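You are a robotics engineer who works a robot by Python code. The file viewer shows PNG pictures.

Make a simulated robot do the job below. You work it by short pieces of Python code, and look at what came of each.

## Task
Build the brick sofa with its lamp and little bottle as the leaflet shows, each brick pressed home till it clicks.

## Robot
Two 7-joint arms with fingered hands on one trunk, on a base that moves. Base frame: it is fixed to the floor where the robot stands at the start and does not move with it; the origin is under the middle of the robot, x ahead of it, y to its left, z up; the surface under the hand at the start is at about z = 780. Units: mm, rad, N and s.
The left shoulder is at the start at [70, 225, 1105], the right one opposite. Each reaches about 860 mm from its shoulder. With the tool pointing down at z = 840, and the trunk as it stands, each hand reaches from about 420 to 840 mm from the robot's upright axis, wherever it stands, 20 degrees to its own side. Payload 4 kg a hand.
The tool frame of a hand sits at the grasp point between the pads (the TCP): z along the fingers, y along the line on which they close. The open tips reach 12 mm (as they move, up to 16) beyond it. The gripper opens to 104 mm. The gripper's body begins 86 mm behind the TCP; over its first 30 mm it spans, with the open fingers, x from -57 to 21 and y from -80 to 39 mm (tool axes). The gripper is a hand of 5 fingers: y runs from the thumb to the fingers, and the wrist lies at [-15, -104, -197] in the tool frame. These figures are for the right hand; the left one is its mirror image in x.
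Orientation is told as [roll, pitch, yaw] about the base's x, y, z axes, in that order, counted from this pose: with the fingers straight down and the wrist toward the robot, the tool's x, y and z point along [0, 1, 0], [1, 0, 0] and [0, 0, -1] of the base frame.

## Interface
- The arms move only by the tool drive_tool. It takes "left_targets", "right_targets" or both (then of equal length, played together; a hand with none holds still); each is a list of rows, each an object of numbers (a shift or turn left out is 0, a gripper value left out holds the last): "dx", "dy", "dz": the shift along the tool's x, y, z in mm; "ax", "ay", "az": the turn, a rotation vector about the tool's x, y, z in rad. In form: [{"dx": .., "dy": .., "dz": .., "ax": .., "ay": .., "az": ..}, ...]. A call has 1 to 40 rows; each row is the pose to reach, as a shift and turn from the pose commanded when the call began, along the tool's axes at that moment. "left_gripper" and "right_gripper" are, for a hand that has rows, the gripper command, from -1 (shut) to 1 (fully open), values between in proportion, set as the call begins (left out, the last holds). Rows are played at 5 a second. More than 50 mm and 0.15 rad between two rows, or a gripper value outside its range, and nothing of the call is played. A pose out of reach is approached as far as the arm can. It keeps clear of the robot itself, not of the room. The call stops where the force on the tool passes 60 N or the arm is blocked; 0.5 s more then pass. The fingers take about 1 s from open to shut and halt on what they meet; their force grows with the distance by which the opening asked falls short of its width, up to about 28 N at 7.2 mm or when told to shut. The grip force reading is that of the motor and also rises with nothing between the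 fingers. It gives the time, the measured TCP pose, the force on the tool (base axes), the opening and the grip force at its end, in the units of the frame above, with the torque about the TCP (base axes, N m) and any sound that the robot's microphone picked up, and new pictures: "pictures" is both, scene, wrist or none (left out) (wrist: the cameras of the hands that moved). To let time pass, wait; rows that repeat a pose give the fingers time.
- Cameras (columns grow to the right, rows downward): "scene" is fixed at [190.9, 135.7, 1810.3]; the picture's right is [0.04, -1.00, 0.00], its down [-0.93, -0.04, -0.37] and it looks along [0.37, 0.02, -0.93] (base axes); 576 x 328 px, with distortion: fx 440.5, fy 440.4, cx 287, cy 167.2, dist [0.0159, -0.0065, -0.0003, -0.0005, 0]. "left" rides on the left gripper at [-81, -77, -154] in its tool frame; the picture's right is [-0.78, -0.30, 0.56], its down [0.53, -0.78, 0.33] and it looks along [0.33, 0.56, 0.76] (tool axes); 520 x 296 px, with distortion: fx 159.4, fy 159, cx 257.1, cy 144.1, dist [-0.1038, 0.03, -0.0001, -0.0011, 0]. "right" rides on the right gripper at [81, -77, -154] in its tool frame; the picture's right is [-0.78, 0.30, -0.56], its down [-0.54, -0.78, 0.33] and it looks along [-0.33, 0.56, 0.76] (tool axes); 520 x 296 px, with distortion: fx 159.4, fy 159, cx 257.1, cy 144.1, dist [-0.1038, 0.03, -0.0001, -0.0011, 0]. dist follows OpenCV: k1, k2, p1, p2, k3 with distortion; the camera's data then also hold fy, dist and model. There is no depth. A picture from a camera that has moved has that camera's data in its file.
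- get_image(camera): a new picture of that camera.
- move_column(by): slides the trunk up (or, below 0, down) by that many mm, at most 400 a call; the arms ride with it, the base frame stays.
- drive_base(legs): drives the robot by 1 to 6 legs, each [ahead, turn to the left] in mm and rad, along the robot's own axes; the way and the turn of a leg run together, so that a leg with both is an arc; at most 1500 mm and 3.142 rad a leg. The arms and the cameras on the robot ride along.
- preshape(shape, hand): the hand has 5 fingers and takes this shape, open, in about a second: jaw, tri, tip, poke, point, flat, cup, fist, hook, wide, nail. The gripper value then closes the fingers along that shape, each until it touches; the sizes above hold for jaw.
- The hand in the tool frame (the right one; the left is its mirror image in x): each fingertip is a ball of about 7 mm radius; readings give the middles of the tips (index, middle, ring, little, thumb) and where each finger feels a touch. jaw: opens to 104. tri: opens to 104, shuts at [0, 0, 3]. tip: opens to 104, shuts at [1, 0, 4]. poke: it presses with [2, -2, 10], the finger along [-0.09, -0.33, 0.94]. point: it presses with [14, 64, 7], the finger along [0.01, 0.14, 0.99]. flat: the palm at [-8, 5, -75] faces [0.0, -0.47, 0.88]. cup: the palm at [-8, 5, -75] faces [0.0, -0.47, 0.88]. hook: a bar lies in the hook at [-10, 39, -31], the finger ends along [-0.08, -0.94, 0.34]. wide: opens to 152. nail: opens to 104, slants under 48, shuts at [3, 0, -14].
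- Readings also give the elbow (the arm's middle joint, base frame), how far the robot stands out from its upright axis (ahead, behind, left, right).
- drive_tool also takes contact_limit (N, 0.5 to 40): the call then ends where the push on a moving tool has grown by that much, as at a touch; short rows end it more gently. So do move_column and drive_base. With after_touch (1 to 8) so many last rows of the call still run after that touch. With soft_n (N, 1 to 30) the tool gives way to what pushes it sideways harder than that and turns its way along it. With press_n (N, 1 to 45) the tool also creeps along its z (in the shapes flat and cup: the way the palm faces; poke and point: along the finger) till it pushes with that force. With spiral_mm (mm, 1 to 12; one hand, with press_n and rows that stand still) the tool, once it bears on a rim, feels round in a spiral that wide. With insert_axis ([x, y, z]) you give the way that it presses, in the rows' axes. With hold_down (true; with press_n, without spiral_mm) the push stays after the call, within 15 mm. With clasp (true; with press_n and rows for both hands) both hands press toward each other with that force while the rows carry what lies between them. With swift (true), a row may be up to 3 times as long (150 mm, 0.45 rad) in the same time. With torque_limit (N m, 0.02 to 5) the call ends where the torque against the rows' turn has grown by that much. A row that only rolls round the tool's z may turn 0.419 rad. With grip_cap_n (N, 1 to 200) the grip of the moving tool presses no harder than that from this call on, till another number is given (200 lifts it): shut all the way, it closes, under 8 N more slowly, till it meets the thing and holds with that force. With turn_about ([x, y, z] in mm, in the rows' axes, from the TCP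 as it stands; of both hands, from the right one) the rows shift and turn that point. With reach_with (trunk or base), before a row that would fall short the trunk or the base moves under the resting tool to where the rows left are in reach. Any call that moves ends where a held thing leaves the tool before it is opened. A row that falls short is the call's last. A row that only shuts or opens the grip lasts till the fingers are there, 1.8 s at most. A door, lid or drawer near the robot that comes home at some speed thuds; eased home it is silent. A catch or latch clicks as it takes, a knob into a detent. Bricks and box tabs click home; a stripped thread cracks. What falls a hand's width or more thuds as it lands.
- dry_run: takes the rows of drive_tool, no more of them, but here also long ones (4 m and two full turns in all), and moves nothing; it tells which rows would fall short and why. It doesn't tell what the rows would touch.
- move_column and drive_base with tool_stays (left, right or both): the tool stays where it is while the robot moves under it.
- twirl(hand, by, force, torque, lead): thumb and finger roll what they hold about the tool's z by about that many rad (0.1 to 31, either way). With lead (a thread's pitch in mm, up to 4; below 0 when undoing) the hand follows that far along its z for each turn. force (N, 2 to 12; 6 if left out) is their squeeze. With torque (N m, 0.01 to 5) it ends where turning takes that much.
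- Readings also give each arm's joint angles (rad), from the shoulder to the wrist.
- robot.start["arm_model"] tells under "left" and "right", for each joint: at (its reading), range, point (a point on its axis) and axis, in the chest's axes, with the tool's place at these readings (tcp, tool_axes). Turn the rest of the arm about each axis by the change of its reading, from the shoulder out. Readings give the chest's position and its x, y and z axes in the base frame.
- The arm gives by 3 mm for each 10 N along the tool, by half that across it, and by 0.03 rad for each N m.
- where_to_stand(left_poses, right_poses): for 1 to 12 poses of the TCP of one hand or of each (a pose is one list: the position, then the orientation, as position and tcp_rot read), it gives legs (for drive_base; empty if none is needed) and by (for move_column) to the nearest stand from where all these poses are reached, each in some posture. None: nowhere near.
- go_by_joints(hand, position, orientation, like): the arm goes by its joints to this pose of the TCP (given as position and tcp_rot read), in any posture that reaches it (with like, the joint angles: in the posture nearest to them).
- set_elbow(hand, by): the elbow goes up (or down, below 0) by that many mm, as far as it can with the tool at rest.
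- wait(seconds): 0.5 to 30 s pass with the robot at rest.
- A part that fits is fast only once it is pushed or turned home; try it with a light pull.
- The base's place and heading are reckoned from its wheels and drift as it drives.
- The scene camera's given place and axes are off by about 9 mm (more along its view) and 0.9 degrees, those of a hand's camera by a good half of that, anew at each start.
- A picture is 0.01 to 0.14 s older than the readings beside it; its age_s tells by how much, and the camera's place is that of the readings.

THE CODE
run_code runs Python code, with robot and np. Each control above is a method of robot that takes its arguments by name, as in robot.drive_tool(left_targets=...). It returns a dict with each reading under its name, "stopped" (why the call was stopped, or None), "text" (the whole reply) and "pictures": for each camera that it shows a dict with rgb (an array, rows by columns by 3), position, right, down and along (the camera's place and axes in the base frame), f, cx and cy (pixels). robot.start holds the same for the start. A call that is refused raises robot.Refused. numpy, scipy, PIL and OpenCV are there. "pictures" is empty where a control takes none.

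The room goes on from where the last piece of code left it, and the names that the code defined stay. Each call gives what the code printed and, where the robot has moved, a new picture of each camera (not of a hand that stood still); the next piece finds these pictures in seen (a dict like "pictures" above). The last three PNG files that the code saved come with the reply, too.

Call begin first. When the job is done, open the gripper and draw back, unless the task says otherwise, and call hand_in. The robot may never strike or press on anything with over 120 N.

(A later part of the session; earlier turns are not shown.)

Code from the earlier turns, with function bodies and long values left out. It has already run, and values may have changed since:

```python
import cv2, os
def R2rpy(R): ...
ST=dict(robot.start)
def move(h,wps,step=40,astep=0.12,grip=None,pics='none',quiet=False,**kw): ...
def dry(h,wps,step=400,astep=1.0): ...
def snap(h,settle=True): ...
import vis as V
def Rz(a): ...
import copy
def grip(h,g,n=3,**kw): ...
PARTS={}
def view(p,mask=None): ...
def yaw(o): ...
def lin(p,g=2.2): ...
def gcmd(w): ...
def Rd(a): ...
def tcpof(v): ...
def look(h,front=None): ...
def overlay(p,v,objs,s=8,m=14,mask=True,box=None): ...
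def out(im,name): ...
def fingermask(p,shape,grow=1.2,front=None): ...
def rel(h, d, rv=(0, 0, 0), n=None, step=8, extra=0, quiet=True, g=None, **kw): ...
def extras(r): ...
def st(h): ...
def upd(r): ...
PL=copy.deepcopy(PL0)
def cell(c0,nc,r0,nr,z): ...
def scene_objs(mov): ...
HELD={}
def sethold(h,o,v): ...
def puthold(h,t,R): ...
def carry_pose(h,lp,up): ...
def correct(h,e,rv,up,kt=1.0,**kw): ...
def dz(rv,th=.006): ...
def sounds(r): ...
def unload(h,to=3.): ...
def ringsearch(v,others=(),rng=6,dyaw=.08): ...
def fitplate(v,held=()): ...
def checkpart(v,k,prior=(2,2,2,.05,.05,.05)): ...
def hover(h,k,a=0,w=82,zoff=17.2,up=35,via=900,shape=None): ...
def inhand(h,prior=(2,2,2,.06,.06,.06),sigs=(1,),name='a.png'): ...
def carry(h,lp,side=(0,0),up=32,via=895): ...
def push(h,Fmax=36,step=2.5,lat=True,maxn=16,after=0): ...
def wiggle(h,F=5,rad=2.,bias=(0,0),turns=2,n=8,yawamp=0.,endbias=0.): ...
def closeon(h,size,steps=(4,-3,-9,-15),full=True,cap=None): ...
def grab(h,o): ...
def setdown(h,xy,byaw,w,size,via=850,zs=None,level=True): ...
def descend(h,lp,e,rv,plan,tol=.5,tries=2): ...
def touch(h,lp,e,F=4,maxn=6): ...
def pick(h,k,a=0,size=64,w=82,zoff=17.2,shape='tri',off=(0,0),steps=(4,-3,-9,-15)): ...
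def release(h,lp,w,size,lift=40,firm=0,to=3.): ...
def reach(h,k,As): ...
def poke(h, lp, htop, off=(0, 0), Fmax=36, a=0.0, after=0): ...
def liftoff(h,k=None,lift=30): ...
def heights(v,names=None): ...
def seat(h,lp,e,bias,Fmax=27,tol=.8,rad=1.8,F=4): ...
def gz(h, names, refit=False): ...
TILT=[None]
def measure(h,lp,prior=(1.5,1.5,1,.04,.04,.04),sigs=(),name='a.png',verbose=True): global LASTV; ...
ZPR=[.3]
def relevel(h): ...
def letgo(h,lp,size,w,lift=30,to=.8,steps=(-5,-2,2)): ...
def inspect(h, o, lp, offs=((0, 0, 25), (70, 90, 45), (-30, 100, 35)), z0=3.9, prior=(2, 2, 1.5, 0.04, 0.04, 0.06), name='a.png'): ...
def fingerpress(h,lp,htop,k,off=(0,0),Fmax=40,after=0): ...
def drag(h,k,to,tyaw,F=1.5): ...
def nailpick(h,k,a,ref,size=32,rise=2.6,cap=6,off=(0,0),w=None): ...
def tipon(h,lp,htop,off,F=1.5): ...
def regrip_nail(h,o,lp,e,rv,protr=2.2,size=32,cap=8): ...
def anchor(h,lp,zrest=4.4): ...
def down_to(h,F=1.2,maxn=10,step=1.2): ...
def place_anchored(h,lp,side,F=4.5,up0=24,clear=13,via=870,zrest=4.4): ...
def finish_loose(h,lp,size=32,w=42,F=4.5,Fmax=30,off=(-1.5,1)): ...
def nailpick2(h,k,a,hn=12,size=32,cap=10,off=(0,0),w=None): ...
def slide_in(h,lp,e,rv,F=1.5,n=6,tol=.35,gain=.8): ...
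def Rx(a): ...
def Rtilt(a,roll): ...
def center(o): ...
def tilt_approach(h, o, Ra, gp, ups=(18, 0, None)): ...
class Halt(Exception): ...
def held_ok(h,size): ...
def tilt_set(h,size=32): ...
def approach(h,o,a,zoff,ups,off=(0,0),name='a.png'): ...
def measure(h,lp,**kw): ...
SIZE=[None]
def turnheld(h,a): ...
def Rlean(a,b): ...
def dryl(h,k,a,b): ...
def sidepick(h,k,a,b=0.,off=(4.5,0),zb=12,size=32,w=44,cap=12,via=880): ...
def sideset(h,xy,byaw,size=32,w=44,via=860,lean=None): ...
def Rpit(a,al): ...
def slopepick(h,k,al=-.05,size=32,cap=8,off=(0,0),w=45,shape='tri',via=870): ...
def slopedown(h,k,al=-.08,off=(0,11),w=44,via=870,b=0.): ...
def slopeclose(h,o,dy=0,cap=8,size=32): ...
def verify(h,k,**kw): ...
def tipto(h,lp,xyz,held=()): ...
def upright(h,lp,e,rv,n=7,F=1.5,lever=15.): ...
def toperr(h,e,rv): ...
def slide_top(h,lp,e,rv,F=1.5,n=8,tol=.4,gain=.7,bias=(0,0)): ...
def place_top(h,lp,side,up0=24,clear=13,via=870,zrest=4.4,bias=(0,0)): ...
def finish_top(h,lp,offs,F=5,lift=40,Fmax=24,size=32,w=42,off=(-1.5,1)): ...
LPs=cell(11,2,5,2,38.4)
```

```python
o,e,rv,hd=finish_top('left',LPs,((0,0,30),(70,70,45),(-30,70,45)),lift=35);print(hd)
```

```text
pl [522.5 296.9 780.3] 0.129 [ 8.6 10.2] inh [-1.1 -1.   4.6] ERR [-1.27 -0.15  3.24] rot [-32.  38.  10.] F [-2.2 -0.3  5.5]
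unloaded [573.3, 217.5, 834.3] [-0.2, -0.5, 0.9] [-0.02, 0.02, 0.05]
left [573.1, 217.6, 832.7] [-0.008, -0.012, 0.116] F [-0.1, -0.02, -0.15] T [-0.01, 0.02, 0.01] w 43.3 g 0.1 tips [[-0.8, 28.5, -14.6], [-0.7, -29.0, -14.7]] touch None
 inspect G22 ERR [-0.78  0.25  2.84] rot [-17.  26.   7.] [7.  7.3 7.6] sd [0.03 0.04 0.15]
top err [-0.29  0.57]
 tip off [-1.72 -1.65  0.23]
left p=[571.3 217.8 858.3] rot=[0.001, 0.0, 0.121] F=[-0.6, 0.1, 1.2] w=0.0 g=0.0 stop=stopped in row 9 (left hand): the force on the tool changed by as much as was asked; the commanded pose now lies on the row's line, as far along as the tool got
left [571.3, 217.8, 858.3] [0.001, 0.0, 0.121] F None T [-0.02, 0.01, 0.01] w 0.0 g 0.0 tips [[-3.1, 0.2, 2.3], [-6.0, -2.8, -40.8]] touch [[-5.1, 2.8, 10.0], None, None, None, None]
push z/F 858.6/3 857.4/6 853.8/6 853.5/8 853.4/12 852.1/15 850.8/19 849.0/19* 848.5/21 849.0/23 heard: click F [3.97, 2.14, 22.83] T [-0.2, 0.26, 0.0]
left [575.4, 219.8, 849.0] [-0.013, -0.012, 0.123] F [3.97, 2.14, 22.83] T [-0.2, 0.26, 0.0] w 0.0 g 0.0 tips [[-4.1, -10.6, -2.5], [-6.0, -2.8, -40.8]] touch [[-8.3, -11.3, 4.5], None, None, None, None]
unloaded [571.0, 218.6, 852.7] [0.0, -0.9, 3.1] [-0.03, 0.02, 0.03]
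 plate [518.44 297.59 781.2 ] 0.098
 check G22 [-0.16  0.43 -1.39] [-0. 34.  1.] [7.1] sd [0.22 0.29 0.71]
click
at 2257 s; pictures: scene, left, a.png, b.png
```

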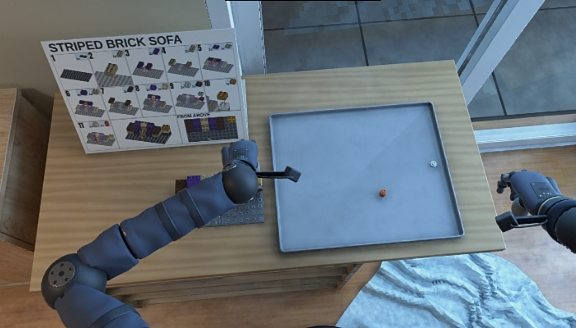

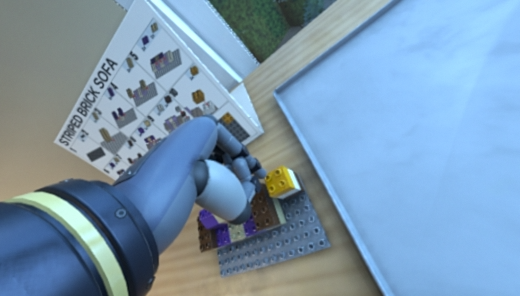

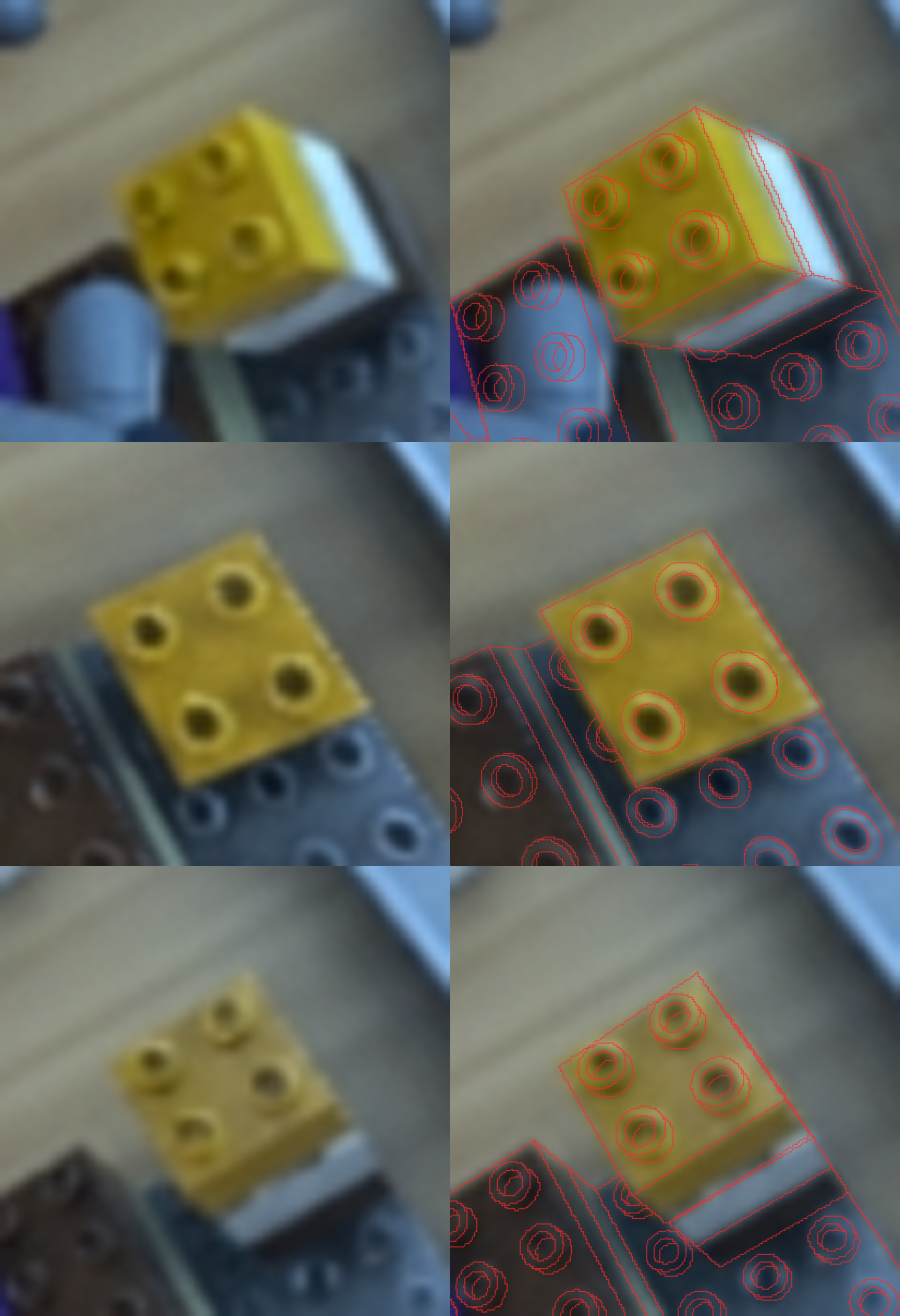

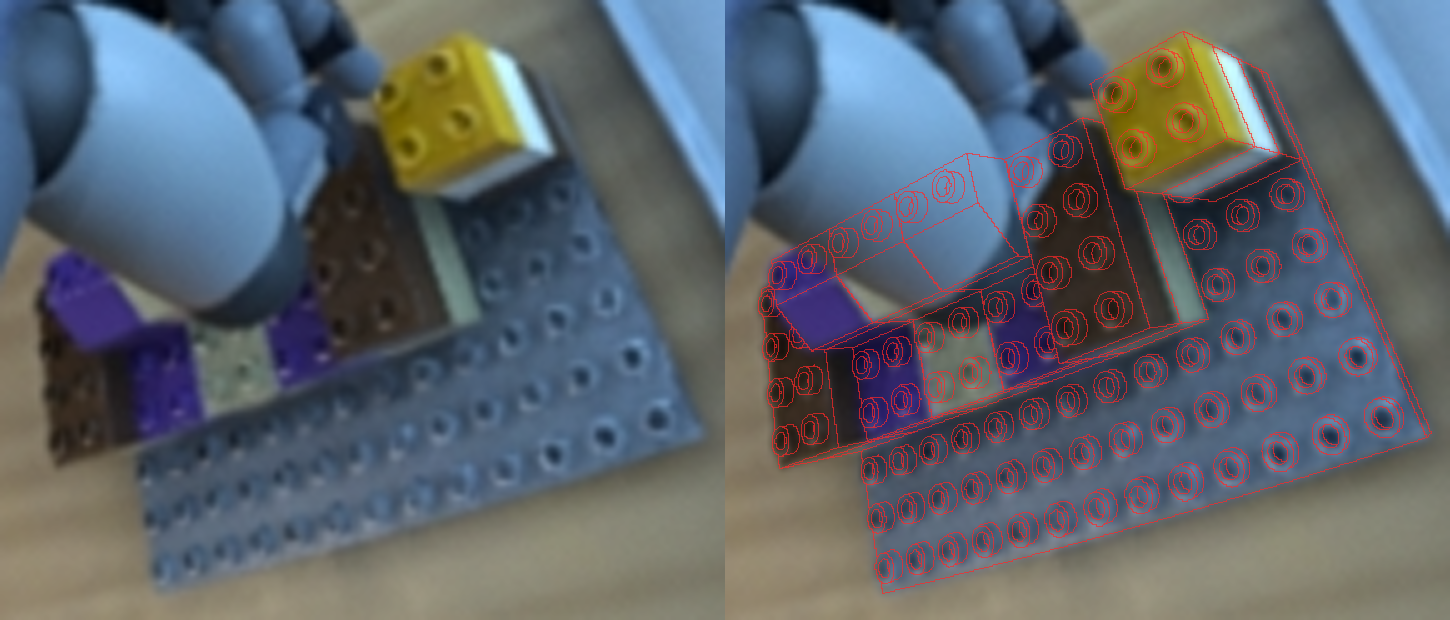

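```python
h='left';o=PARTS['Or'];o['R']=Rz(-1.3)
tp=PL['t']+PL['R']@cell(5,1,0,1,0)
print(dry(h,[([tp[0],tp[1],890],Rd(yaw(PL)+1.0)),(tp+[0,0,10],Rd(yaw(PL)+1.0))]).split('\n')[0])
o=hover(h,'Or',1.0,w=28,zoff=17.5,up=38,shape='tri')
print(ST['left_fingertips'])
VS=[]
for d in ((0,0,0),(40,70,0),(-70,-30,0)):
    rel(h,d,step=20);v,p=look(h,o);q=copy.deepcopy(o);f=V.fit([v],[q],[4,4,0,0,0,0],iters=10,sigs=(1.5,1),ss=3,ground=0,sig=.85);print(q['t'],f['rms']);VS.append(overlay(p,v,[q],m=10,s=9))
o['t']=q['t']
out(np.vstack([cv2.resize(i,(800,400)) for i in VS]),'a.png')
```

```text
every row is in reach
left p=[ 554.8 -102.1  843.7] rot=[0.006, -0.003, -0.303] F=[-0.1, -0.6, -0.6] w=27.8 g=0.0 stop=None
[[-9.4, 21.3, 3.7], [8.7, 20.8, 2.4], [24.8, -6.8, -55.5], [35.5, -8.4, -62.0], [0.0, -21.9, 2.9]]
[ 552.84 -101.28  784.  ] [np.float64(6.7)]
[ 552.88 -101.07  784.  ] [np.float64(7.3)]
[ 553.27 -101.54  784.  ] [np.float64(5.6)]
at 2266 s; pictures: scene, left, a.png
```

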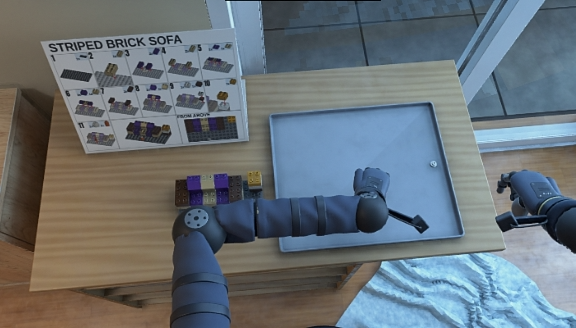

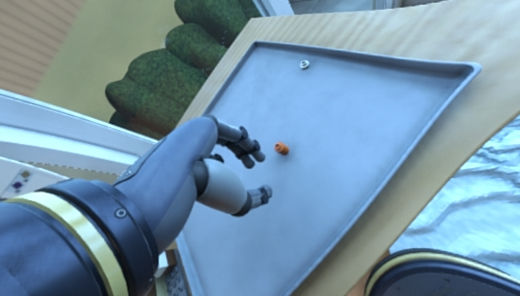

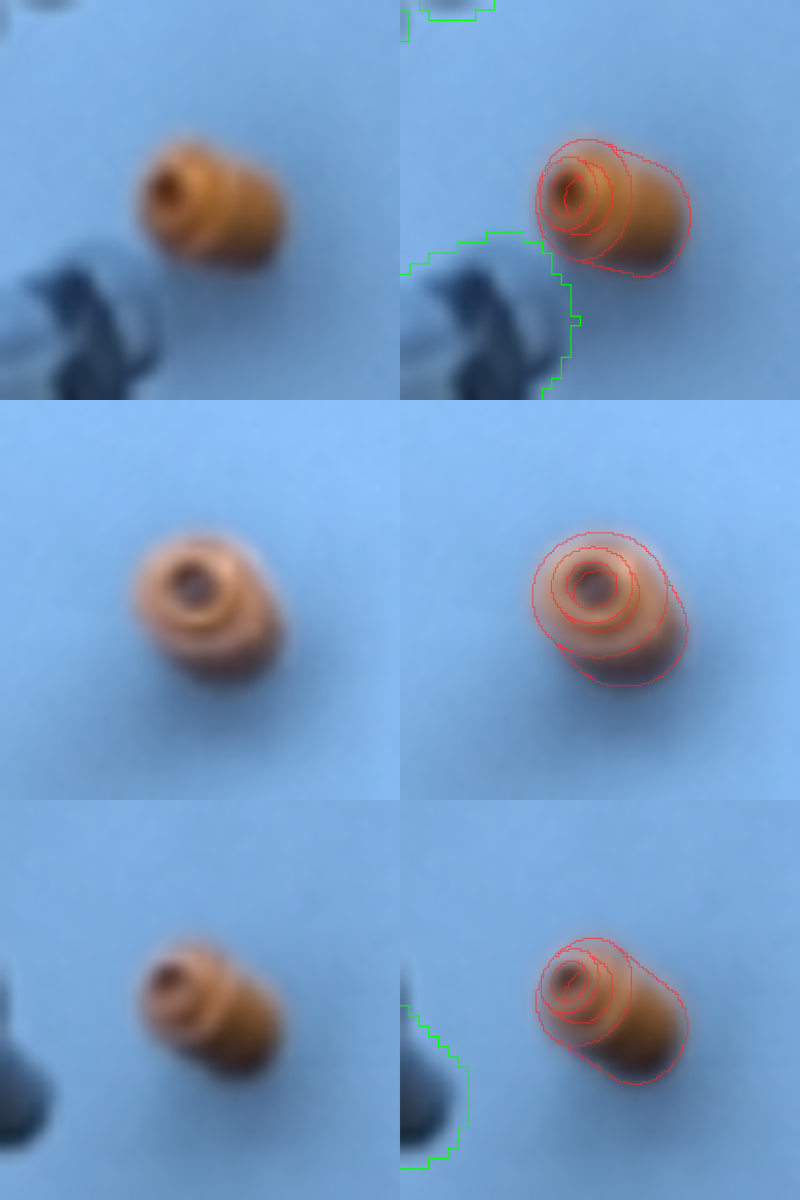

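```python
o=hover(h,'Or',1.0,w=28,zoff=17.2,up=36,shape='tri',via=860)
OFF=-0.9*np.array([np.cos(1.),np.sin(1.)])
d=approach(h,o,1.0,17.2,[19,0,None],off=OFF)
for i in range(3):
    if np.abs(d).max()<.8: break
    rel(h,d*.7,n=2,extra=1);d=approach(h,o,1.0,17.2,[None],off=OFF)
for s in (22,18,14.5,11): grip(h,gcmd(s),4,grip_cap_n=5);print(s,ST[h+'_width'],ST.get(h+'_touch'))
grip(h,gcmd(4),6,grip_cap_n=5);upd(robot.wait(seconds=.7));st(h)
v,p=look(h,o);f=V.fit([v],[o],[2,2,.3,.06,.06,0],iters=10,sigs=(1,),ss=3,ground=0,sig=.85);sethold(h,o,v);print(HELD[h][1],o['R'][:,2])
r=rel(h,(0,0,8),step=2);inhand(h,prior=(1.5,1.5,.2,.06,.06,0));st(h)
```

```text
left p=[ 553.6 -101.9  839.5] rot=[-0.001, -0.002, -0.304] F=[0.0, 0.1, -0.2] w=28.0 g=0.0 stop=None
 part [ 553.34 -101.32  784.  ] -1.3 [5.8] move [ -0.33   0.55 -18.7 ]
 part [ 553.85 -101.11  784.  ] -1.3 [4.9] move [ -1.08   1.86 -17.75]
 part [ 554.02 -101.25  784.  ] -1.3 [6.] move [ 1.11 -1.4  -1.22]
 part [ 552.45 -101.52  784.  ] -1.3 [5.9] move [ 0.71  0.15 -1.22]
 part [ 553.58 -101.43  784.  ] -1.3 [5.] move [-0.26  0.5  -1.22]
 part [ 552.09 -101.62  784.  ] -1.3 [5.] move [-0.83 -0.78  2.33]
22 23.5 None
18 18.7 None
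14.5 14.1 [[-5.4, 10.9, 3.1], [5.4, 8.9, 3.3], None, None, [0.1, -3.6, 1.5]]
11 10.8 [[-5.3, 9.9, 4.4], [5.1, 8.7, 3.7], None, None, [0.2, -3.8, 3.1]]
left [552.4, -100.4, 799.8] [-0.001, -0.004, -0.302] F [0.25, 0.14, 0.87] T [0.02, -0.05, 0.01] w 10.0 g 5.5 tips [[-8.5, 14.4, 3.7], [8.3, 10.9, 3.7], [0.7, -9.6, 2.4]] touch [[-5.2, 10.1, 3.5], [4.6, 8.5, 7.0], None, None, [-0.9, -3.9, 3.3]]
[-1.1   4.14 15.23] [-0.01 -0.    1.  ]
 inhand [-1.6   3.69 15.2 ] world tilt [-1298.   -13.   -38.] [5.3]
left [554.2, -101.2, 807.9] [-0.001, -0.002, -0.302] F [0.17, -0.48, 0.08] T [0.04, -0.01, -0.03] w 10.0 g 5.0 tips [[-8.5, 14.4, 3.7], [8.3, 10.9, 3.7], [0.7, -9.6, 2.4]] touch [[-5.3, 10.7, 4.6], [4.5, 9.4, 6.3], None, None, [-0.7, -4.0, 3.1]]
at 2285 s; pictures: scene, left, a.png
```

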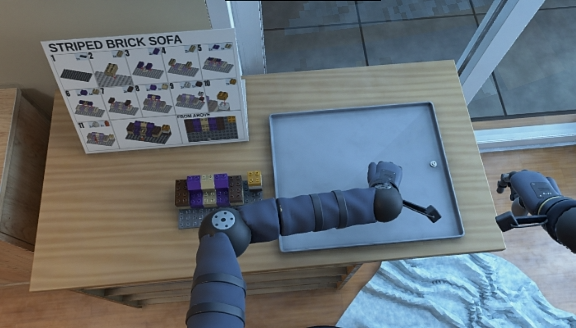

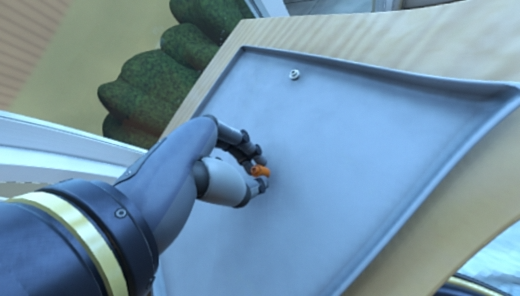

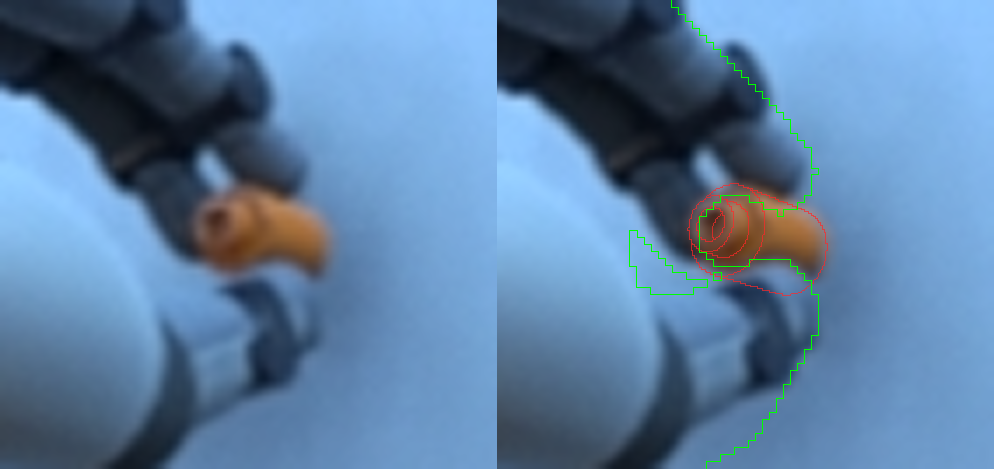

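```python
_fm=fingermask
def fingermask(p,shape,front=None):
    m=_fm(p,shape,front=front)
    if front is not None and front['name']=='Or':
        rgb=p['rgb'].astype(np.float32);og=((rgb[...,0]-rgb[...,2])>38)&((rgb[...,0]-rgb[...,1])>22)
        m=m&~og
    return m
for i in range(3):
    inhand(h,prior=(1.5,1.5,.2,.06,.06,0))
```

```text
 inhand [-1.55  3.74 15.21] world tilt [-1298.     8.   -39.] [5.8]
 inhand [-1.65  3.67 15.22] world tilt [-1300.     1.   -45.] [5.9]
 inhand [-1.96  3.8  15.18] world tilt [-1298.     4.   -65.] [4.5]
at 2287 s; pictures: scene, a.png
```

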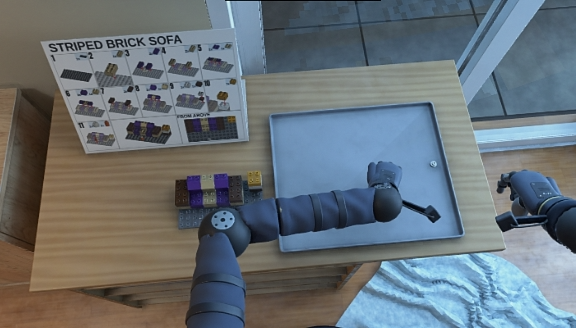

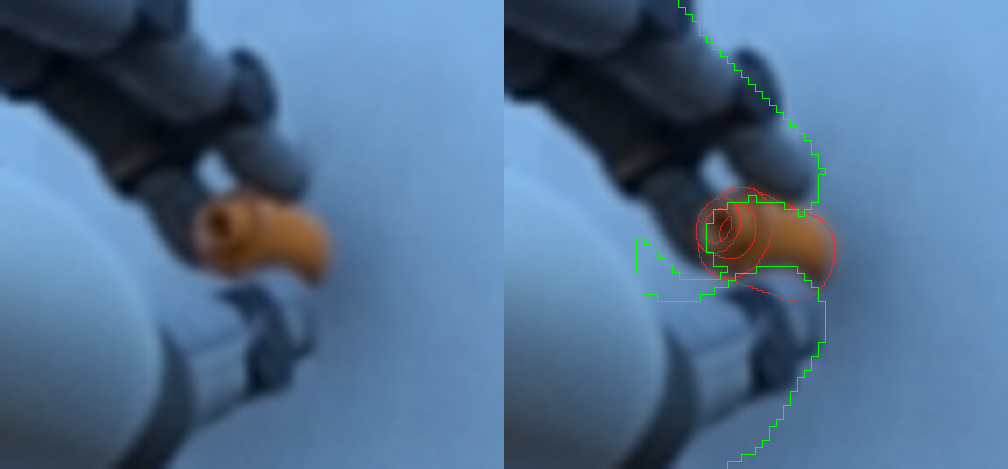

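```python
grip(h,gcmd(2),5,grip_cap_n=10);upd(robot.wait(seconds=.6));st(h)
inhand(h,prior=(1.5,1.5,.2,.04,.04,0));inhand(h,prior=(1.5,1.5,.1,.02,.02,0))
LPs=cell(5,1,0,1,0);SIZE[0]=14;TILT[0]=.008;ZPR[0]=.05
print(R2rpy(carry_pose(h,LPs,25)[1]))
e,rv=carry(h,LPs,(0,0),up=26,via=890)
correct(h,e,dz(rv,.01),13,kt=.7,contact_limit=3);e,rv=measure(h,LPs)
v,p=LASTV;out(overlay(p,v,scene_objs(False)+[HELD[h][0]],s=5,m=4,mask=True),'b.png')
```

```text
left [554.6, -100.4, 807.9] [-0.001, -0.002, -0.302] F [-0.15, -0.03, -0.06] T [0.01, -0.02, 0.02] w 8.7 g 9.9 tips [[-8.6, 14.9, 3.8], [9.0, 9.9, 3.1], [0.2, -7.5, 2.0]] touch [[-6.7, 11.0, 3.3], [4.6, 8.1, 7.3], None, None, [-0.6, -2.9, 1.2]]
 inhand [-2.56  3.71 15.13] world tilt [-1298.    19.  -101.] [6.8]
 inhand [-2.53  3.44 15.18] world tilt [-1298.    18.   -80.] [6.9]
[ 0.03 -0.08  1.09]
 pl [520.1 298.  779.7] 0.101 [6.8 5.3] inh [-2.5  4.4 15.3] ERR [-2.18 -0.45 26.39] rot [ 1.  1. -0.] F [0.3 0.2 0.2]
 pl [519.1 297.  780.8] 0.101 [7.4 5.1] inh [-2.1  4.1 15.2] ERR [-0.18 -0.61 13.02] rot [ 8.  4. -0.] F [-0.  -0.2 -0. ]
at 2299 s; pictures: scene, left, a.png, b.png
```

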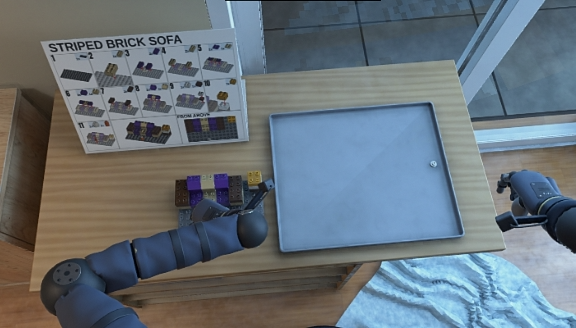

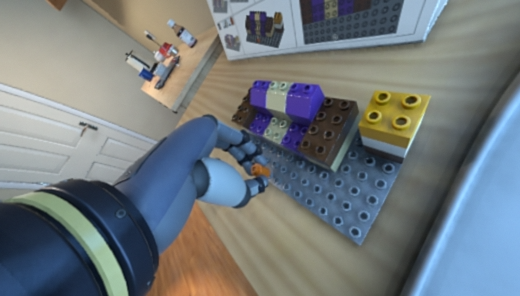

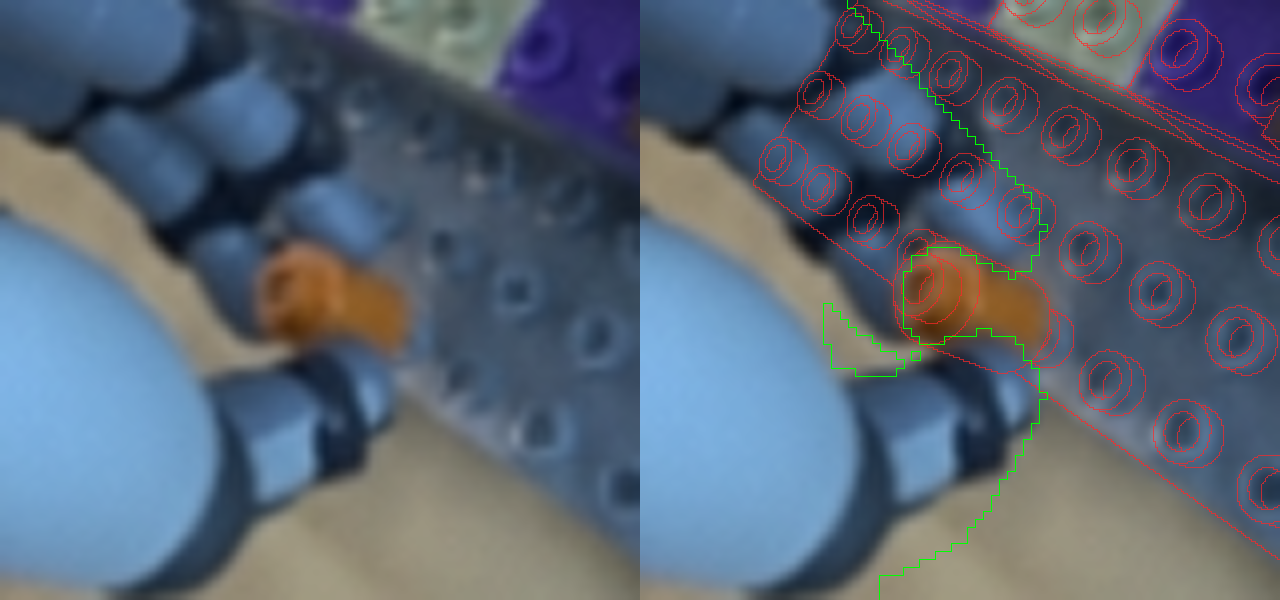

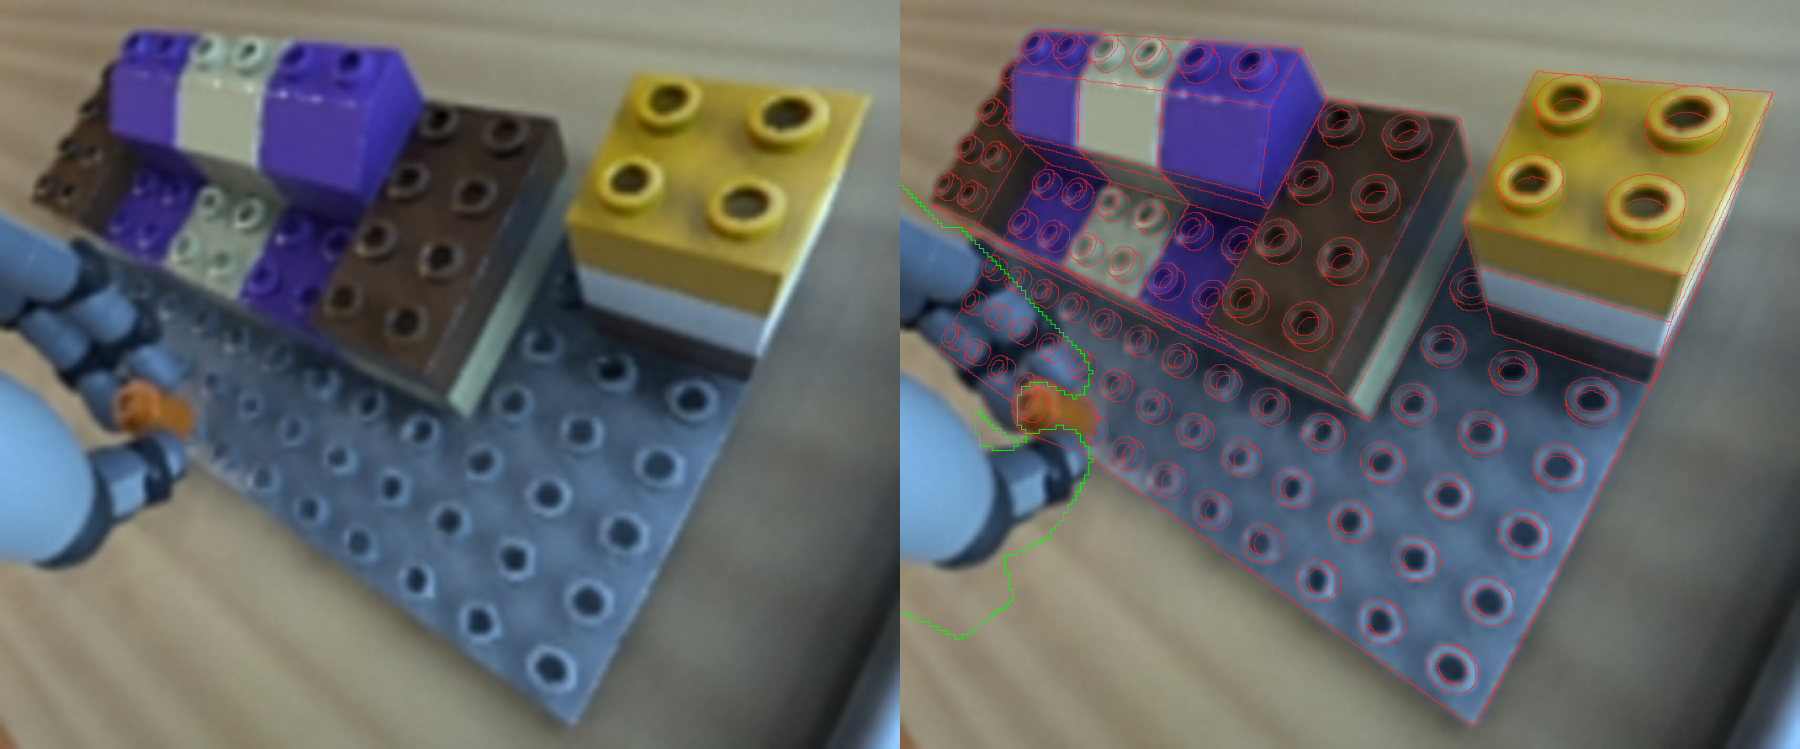

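```python
d=e.copy();d[:2]*=.7
correct(h,d,rv*0,7.5,contact_limit=3);e,rv=measure(h,LPs)
for i in range(3):
    if np.abs(e[:2]).max()<.45: break
    rel(h,PL['R']@np.r_[-e[:2]*.7,0],n=2,extra=1);e,rv=measure(h,LPs)
for i in range(8):
    r=rel(h,(0,0,-1.),n=1,extra=2);e,rv=measure(h,LPs)
    if sounds(r): print(sounds(r))
    if ST[h+'_mean force'][2]>1.: break
st(h)
```

```text
pl [518.9 297.7 780.7] 0.101 [6.2 3.7] inh [-1.9  3.4 15.2] ERR [-0.51 -1.15  8.27] rot [ 5. -2.  0.] F [0.  0.1 0.1]
 pl [519.5 297.7 780.9] 0.101 [6.8 3.7] inh [-2.2  3.7 15.2] ERR [-0.02 -1.21  7.18] rot [ 6. -2.  0.] F [-0.   0.1  0.1]
 pl [518.9 296.9 781. ] 0.101 [7.4 4.3] inh [-1.9  3.9 15.2] ERR [-0.91  0.55  8.  ] rot [ 7. -2.  0.] F [ 0.  -0.1 -0. ]
 pl [518.9 297.7 780.2] 0.101 [7.4 5.5] inh [-2.2  3.6 15.2] ERR [0.39 0.01 7.88] rot [12. -2.  0.] F [-0.6 -0.3 -0. ]
 pl [519.5 297.7 781. ] 0.101 [6.4 4.2] inh [-2.2  3.7 15.2] ERR [ 0.52 -0.55  7.28] rot [14. -3.  0.] F [-0.1 -0.1 -0. ]
 pl [518.9 297.5 780.9] 0.101 [8.4 5.3] inh [-2.2  3.9 15.2] ERR [ 0.33 -0.76  6.69] rot [19. -2.  0.] F [-0.2  0.2 -0.3]
 pl [519.8 297.9 780.9] 0.101 [7.8 4.5] inh [-1.5  3.9 15.2] ERR [-0.18 -0.41  5.59] rot [24. -7.  0.] F [-0.3  0.4 -0.3]
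 pl [518.4 298.  780.3] 0.101 [6.7 4.7] inh [-2.4  4.1 15.2] ERR [ 0.37 -0.79  4.08] rot [29. -5.  0.] F [-0.   0.2  0.2]
 pl [518.9 298.  780. ] 0.101 [7.1 5.5] inh [-2.1  4.5 15.3] ERR [-0.21 -0.76  3.92] rot [34. -5.  0.] F [ 0.2 -0.4  2.9]
left [464.7, 303.8, 805.7] [0.022, -0.078, 1.089] F [0.22, -0.35, 2.93] T [0.05, 0.02, 0.01] w 8.2 g 9.7 tips [[-9.8, 14.2, 3.9], [8.8, 9.8, 3.6], [-0.4, -9.2, 3.0]] touch [[-6.2, 10.2, 4.5], [4.0, 7.4, 6.0], None, None, [-0.4, -3.3, 3.0]]
at 2310 s; pictures: scene, left, a.png
```

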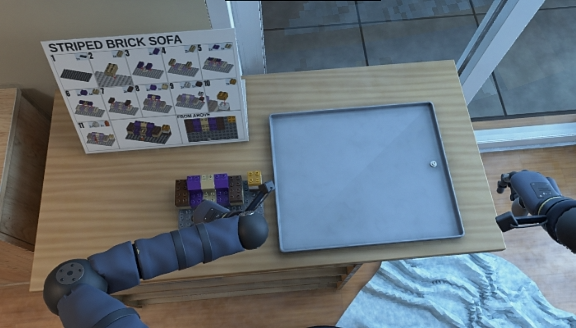

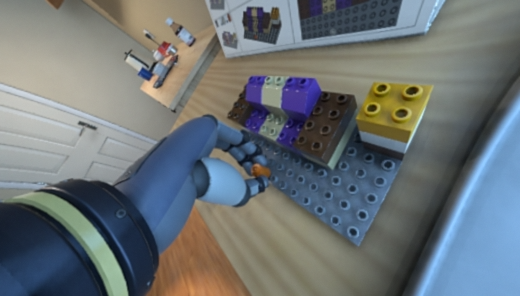

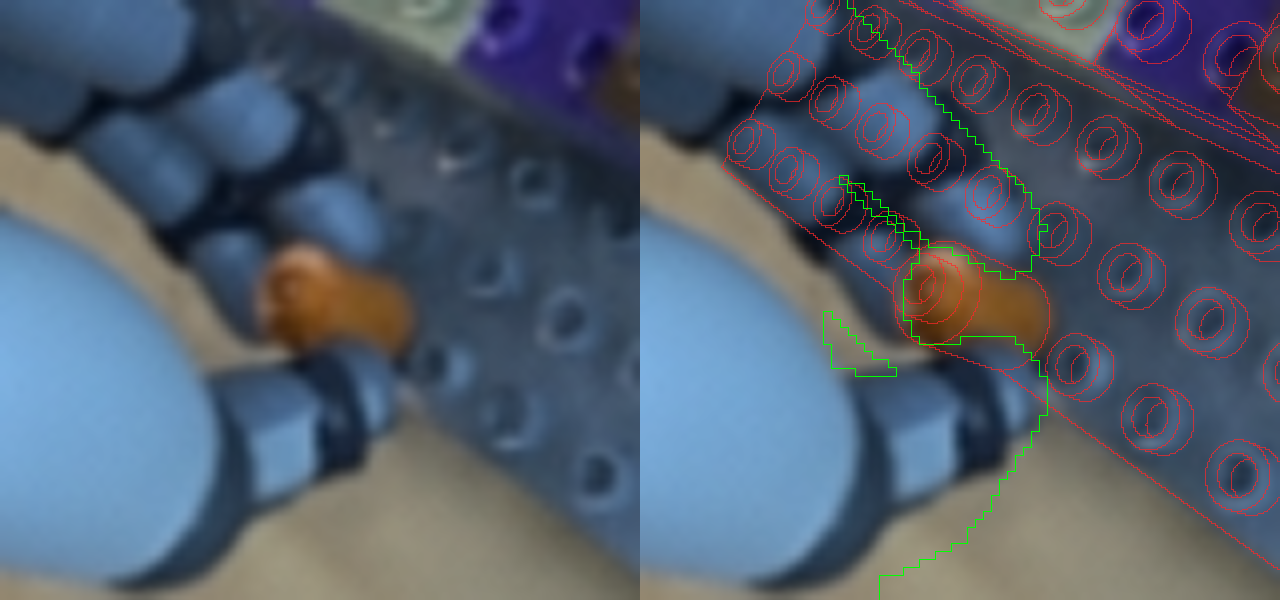

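```python
for i in range(4):
    if np.abs(e[:2]).max()<.3 or e[2]<2.8: break
    f=ST[h+'_mean force'][2]
    r=rel(h,PL['R']@np.r_[-np.clip(e[:2]*.8,-1,1),np.clip((f-2)*.4,-.6,.8)],n=2,extra=1);e,rv=measure(h,LPs)
    if sounds(r): print(sounds(r))
st(h)
```

```text
pl [518.9 298.  780. ] 0.101 [7.6 5.8] inh [-2.   4.6 15.3] ERR [-0.22 -0.69  3.93] rot [37. -6.  0.] F [0.2 0.  2.7]
 pl [518.8 298.1 780.2] 0.103 [6.7 5.5] inh [-2.1  4.7 15.3] ERR [ 0.   -0.41  3.82] rot [39. -5.  0.] F [-0.4 -1.1  2.7]
 pl [519.2 298.  781.6] 0.099 [6.7 5.3] inh [-2.3  4.4 15.3] ERR [0.02 0.48 3.87] rot [44. -4.  0.] F [-0.  -0.9  2.6]
 pl [521.1 297.7 780.9] 0.107 [7.1 5.5] inh [-1.8  3.8 15.2] ERR [-0.61  1.38  3.66] rot [ 42. -11.   0.] F [-0.8  0.2 -0.3]
left [468.1, 306.1, 806.8] [0.02, -0.077, 1.09] F [-0.83, 0.25, -0.33] T [0.0, 0.0, -0.01] w 7.9 g 10.1 tips [[-9.8, 14.2, 3.9], [8.8, 9.8, 3.6], [-0.4, -9.2, 3.0]] touch [[-5.9, 10.4, 4.4], [5.2, 8.1, 6.4], None, None, [-0.7, -4.1, 3.3]]
at 2314 s; pictures: scene, a.png
```

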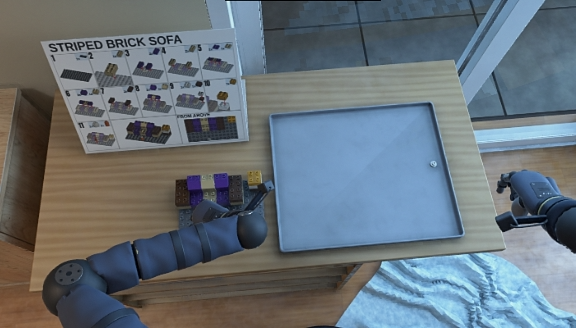

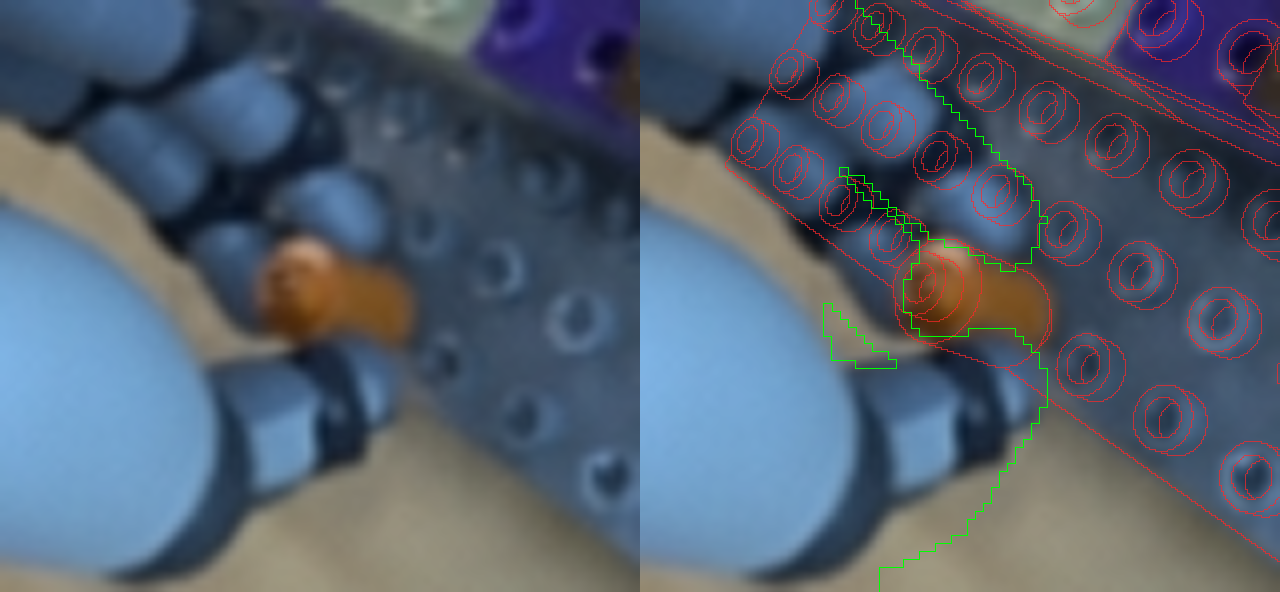

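```python
TILT[0]=.02
for i in range(9):
    F=np.array(ST[h+'_mean force'])
    r=rel(h,np.r_[np.clip(F[:2]*.3,-.4,.4),-1.1],n=1,extra=2);s=sounds(r);e,rv=measure(h,LPs)
    if s: print(s);break
    if ST[h+'_mean force'][2]>7: break
st(h)
```

```text
pl [521.4 297.2 780.6] 0.108 [7.2 6.9] inh [-2.2  4.6 15.3] ERR [-0.32  1.82  3.1 ] rot [ 44. -29.   0.] F [0.6 0.3 0.9]
 pl [520.2 296.7 781.3] 0.108 [6.6 6.3] inh [-1.8  4.6 15.3] ERR [-0.57  2.12  2.49] rot [ 61. -46.   0.] F [0.  0.3 3.4]
 pl [520.1 296.8 781.4] 0.109 [6.8 7.5] inh [-1.7  4.9 15.2] ERR [-0.38  2.61  2.09] rot [ 80. -60.   0.] F [-0.1 -0.6  4.5]
 pl [520.1 296.8 781.4] 0.108 [6.5 6.7] inh [-1.6  5.  15.2] ERR [-0.41  2.54  1.95] rot [ 92. -70.   0.] F [-0.2  0.3  4.6]
 pl [520.3 298.1 780.6] 0.107 [7.4 7.4] inh [-1.7  5.4 15.2] ERR [-0.16  2.89  0.57] rot [104. -75.   0.] F [0.4 0.2 3.8]
 pl [519.2 298.2 780.4] 0.108 [6.3 5. ] inh [-2.7  5.5 15.2] ERR [ 0.71  2.2  -0.62] rot [114. -68.   0.] F [0.  0.5 5.4]
 pl [519.2 298.2 780.3] 0.108 [6.2 3.6] inh [-2.6  6.3 15.3] ERR [ 1.28  3.12 -0.72] rot [115. -55.   0.] F [-0.7 -0.5  6.5]
 pl [519.5 298.1 779.8] 0.109 [7.2 4.3] inh [-2.3  6.2 15.3] ERR [ 1.23  3.39 -1.  ] rot [105. -46.   0.] F [-0.3 -0.9  7.9]
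left [465.2, 306.6, 800.1] [0.016, -0.079, 1.09] F [-0.34, -0.86, 7.93] T [0.03, -0.02, -0.03] w 9.4 g 9.7 tips [[-9.3, 14.1, 3.1], [9.4, 9.6, 3.9], [0.3, -9.4, 2.7]] touch [[-8.4, 10.9, 4.5], [4.7, 7.4, 6.4], None, None, [-0.5, -4.4, 3.2]]
at 2324 s; pictures: scene, left, a.png
```

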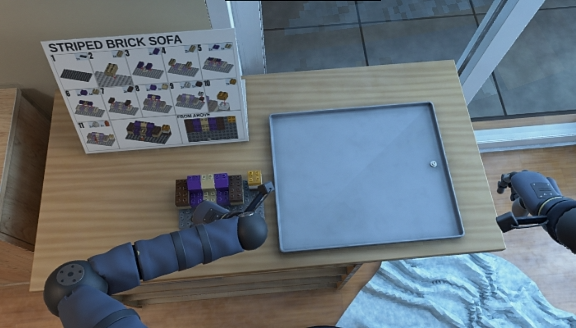

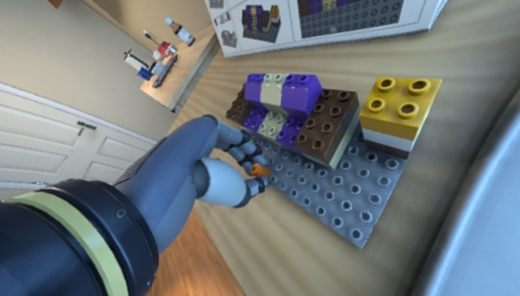

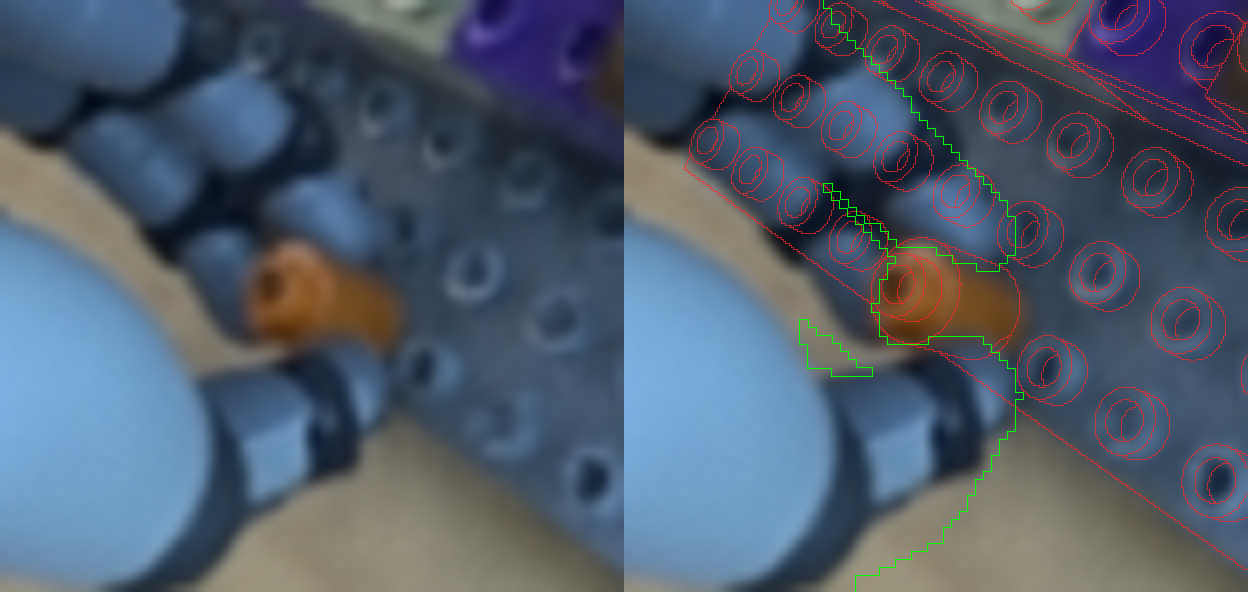

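```python
p=snap(h);v=view(lin(p));t,R=tcpof(v);o=puthold(h,t,R);v=v[:3]+(fingermask(p,ST[h+'_shape'],front=o),);fitplate(v,[o]);ims=[]
for z in (0,1,2,3,4.4):
    q=copy.deepcopy(o);q['t']=PL['t']+PL['R']@(LPs+[0,0,z]);q['R']=PL['R'].copy();q['mov']=True
    vv=v[:3]+(fingermask(p,ST[h+'_shape'],front=q),)
    f=V.fit([vv],scene_objs(False)+[q],[1.5,1.5,0,.03,.03,0],iters=10,ss=3,sig=.85,margin=2)
    print(z,PL['R'].T@(q['t']-PL['t'])-LPs,np.cross([0,0,1],PL['R'].T@q['R'][:,2]).round(3),f['rms'])
    q['t']=PL['t']+PL['R']@(LPs+[0,0,z]);q['R']=PL['R'].copy()
    im=overlay(p,vv,[q],s=12,box=(245,156,275,186),mask=False);ims.append(im[:,360:])
out(np.hstack(ims),'a.png')
```

```text
0 [0.41 1.33 0.02] [ 0.05 -0.01  0.  ] [np.float64(3.8)]
1 [0.58 1.15 1.05] [ 0.07 -0.01  0.  ] [np.float64(3.9)]
2 [0.65 0.41 2.05] [ 0.07 -0.01  0.  ] [np.float64(3.9)]
3 [ 0.76 -0.32  3.05] [ 0.07 -0.    0.  ] [np.float64(4.1)]
4.4 [ 0.97 -1.44  4.44] [ 0.06 -0.01  0.  ] [np.float64(4.4)]
at 2325 s; pictures: scene, a.png
```

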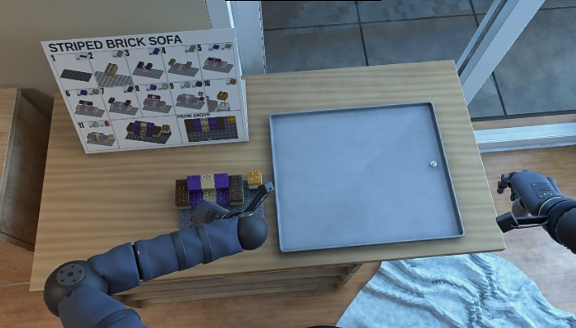

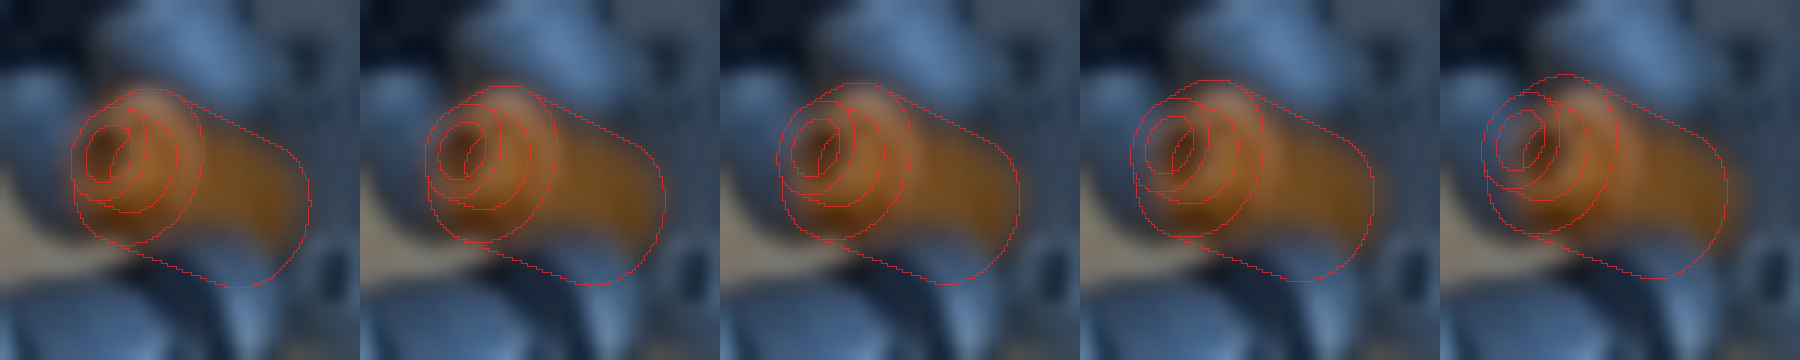

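```python
unload(h,1.5)
for s in (8,11,14,18,26): 
    r=grip(h,gcmd(s),3)
    if sounds(r): print(sounds(r))
st(h);r=rel(h,(0,0,30),step=5,contact_limit=3)
o=HELD.pop(h)[0];PARTS.pop('Or',None)
move(h,[(PL['t']+PL['R']@(LPs+[-10,0,95]),Rd(yaw(PL)+.5))],quiet=True)
OFFB=((-5,15,45),(-30,80,45),(40,70,60))
e,rv=inspect(h,o,LPs,offs=OFFB,z0=1.5,prior=(1.5,1.5,1.5,.04,.04,0))
```

```text
unloaded [466.7, 306.6, 802.0] [0.4, 0.5, 1.7] [0.0, 0.02, -0.01]
left [466.9, 306.4, 801.8] [0.021, -0.079, 1.09] F [0.12, 0.14, 0.06] T [0.0, -0.03, -0.03] w 24.0 g 0.1 tips [[-8.2, 20.3, 4.8], [8.9, 20.4, 3.5], [-0.2, -19.4, 2.5]] touch None
 inspect Or ERR [0.22 0.44 0.56] rot [ 33. -33.   0.] [5.  4.5 5.8] sd [0.13 0.06 0.36]
at 2340 s; pictures: scene, left, a.png
```

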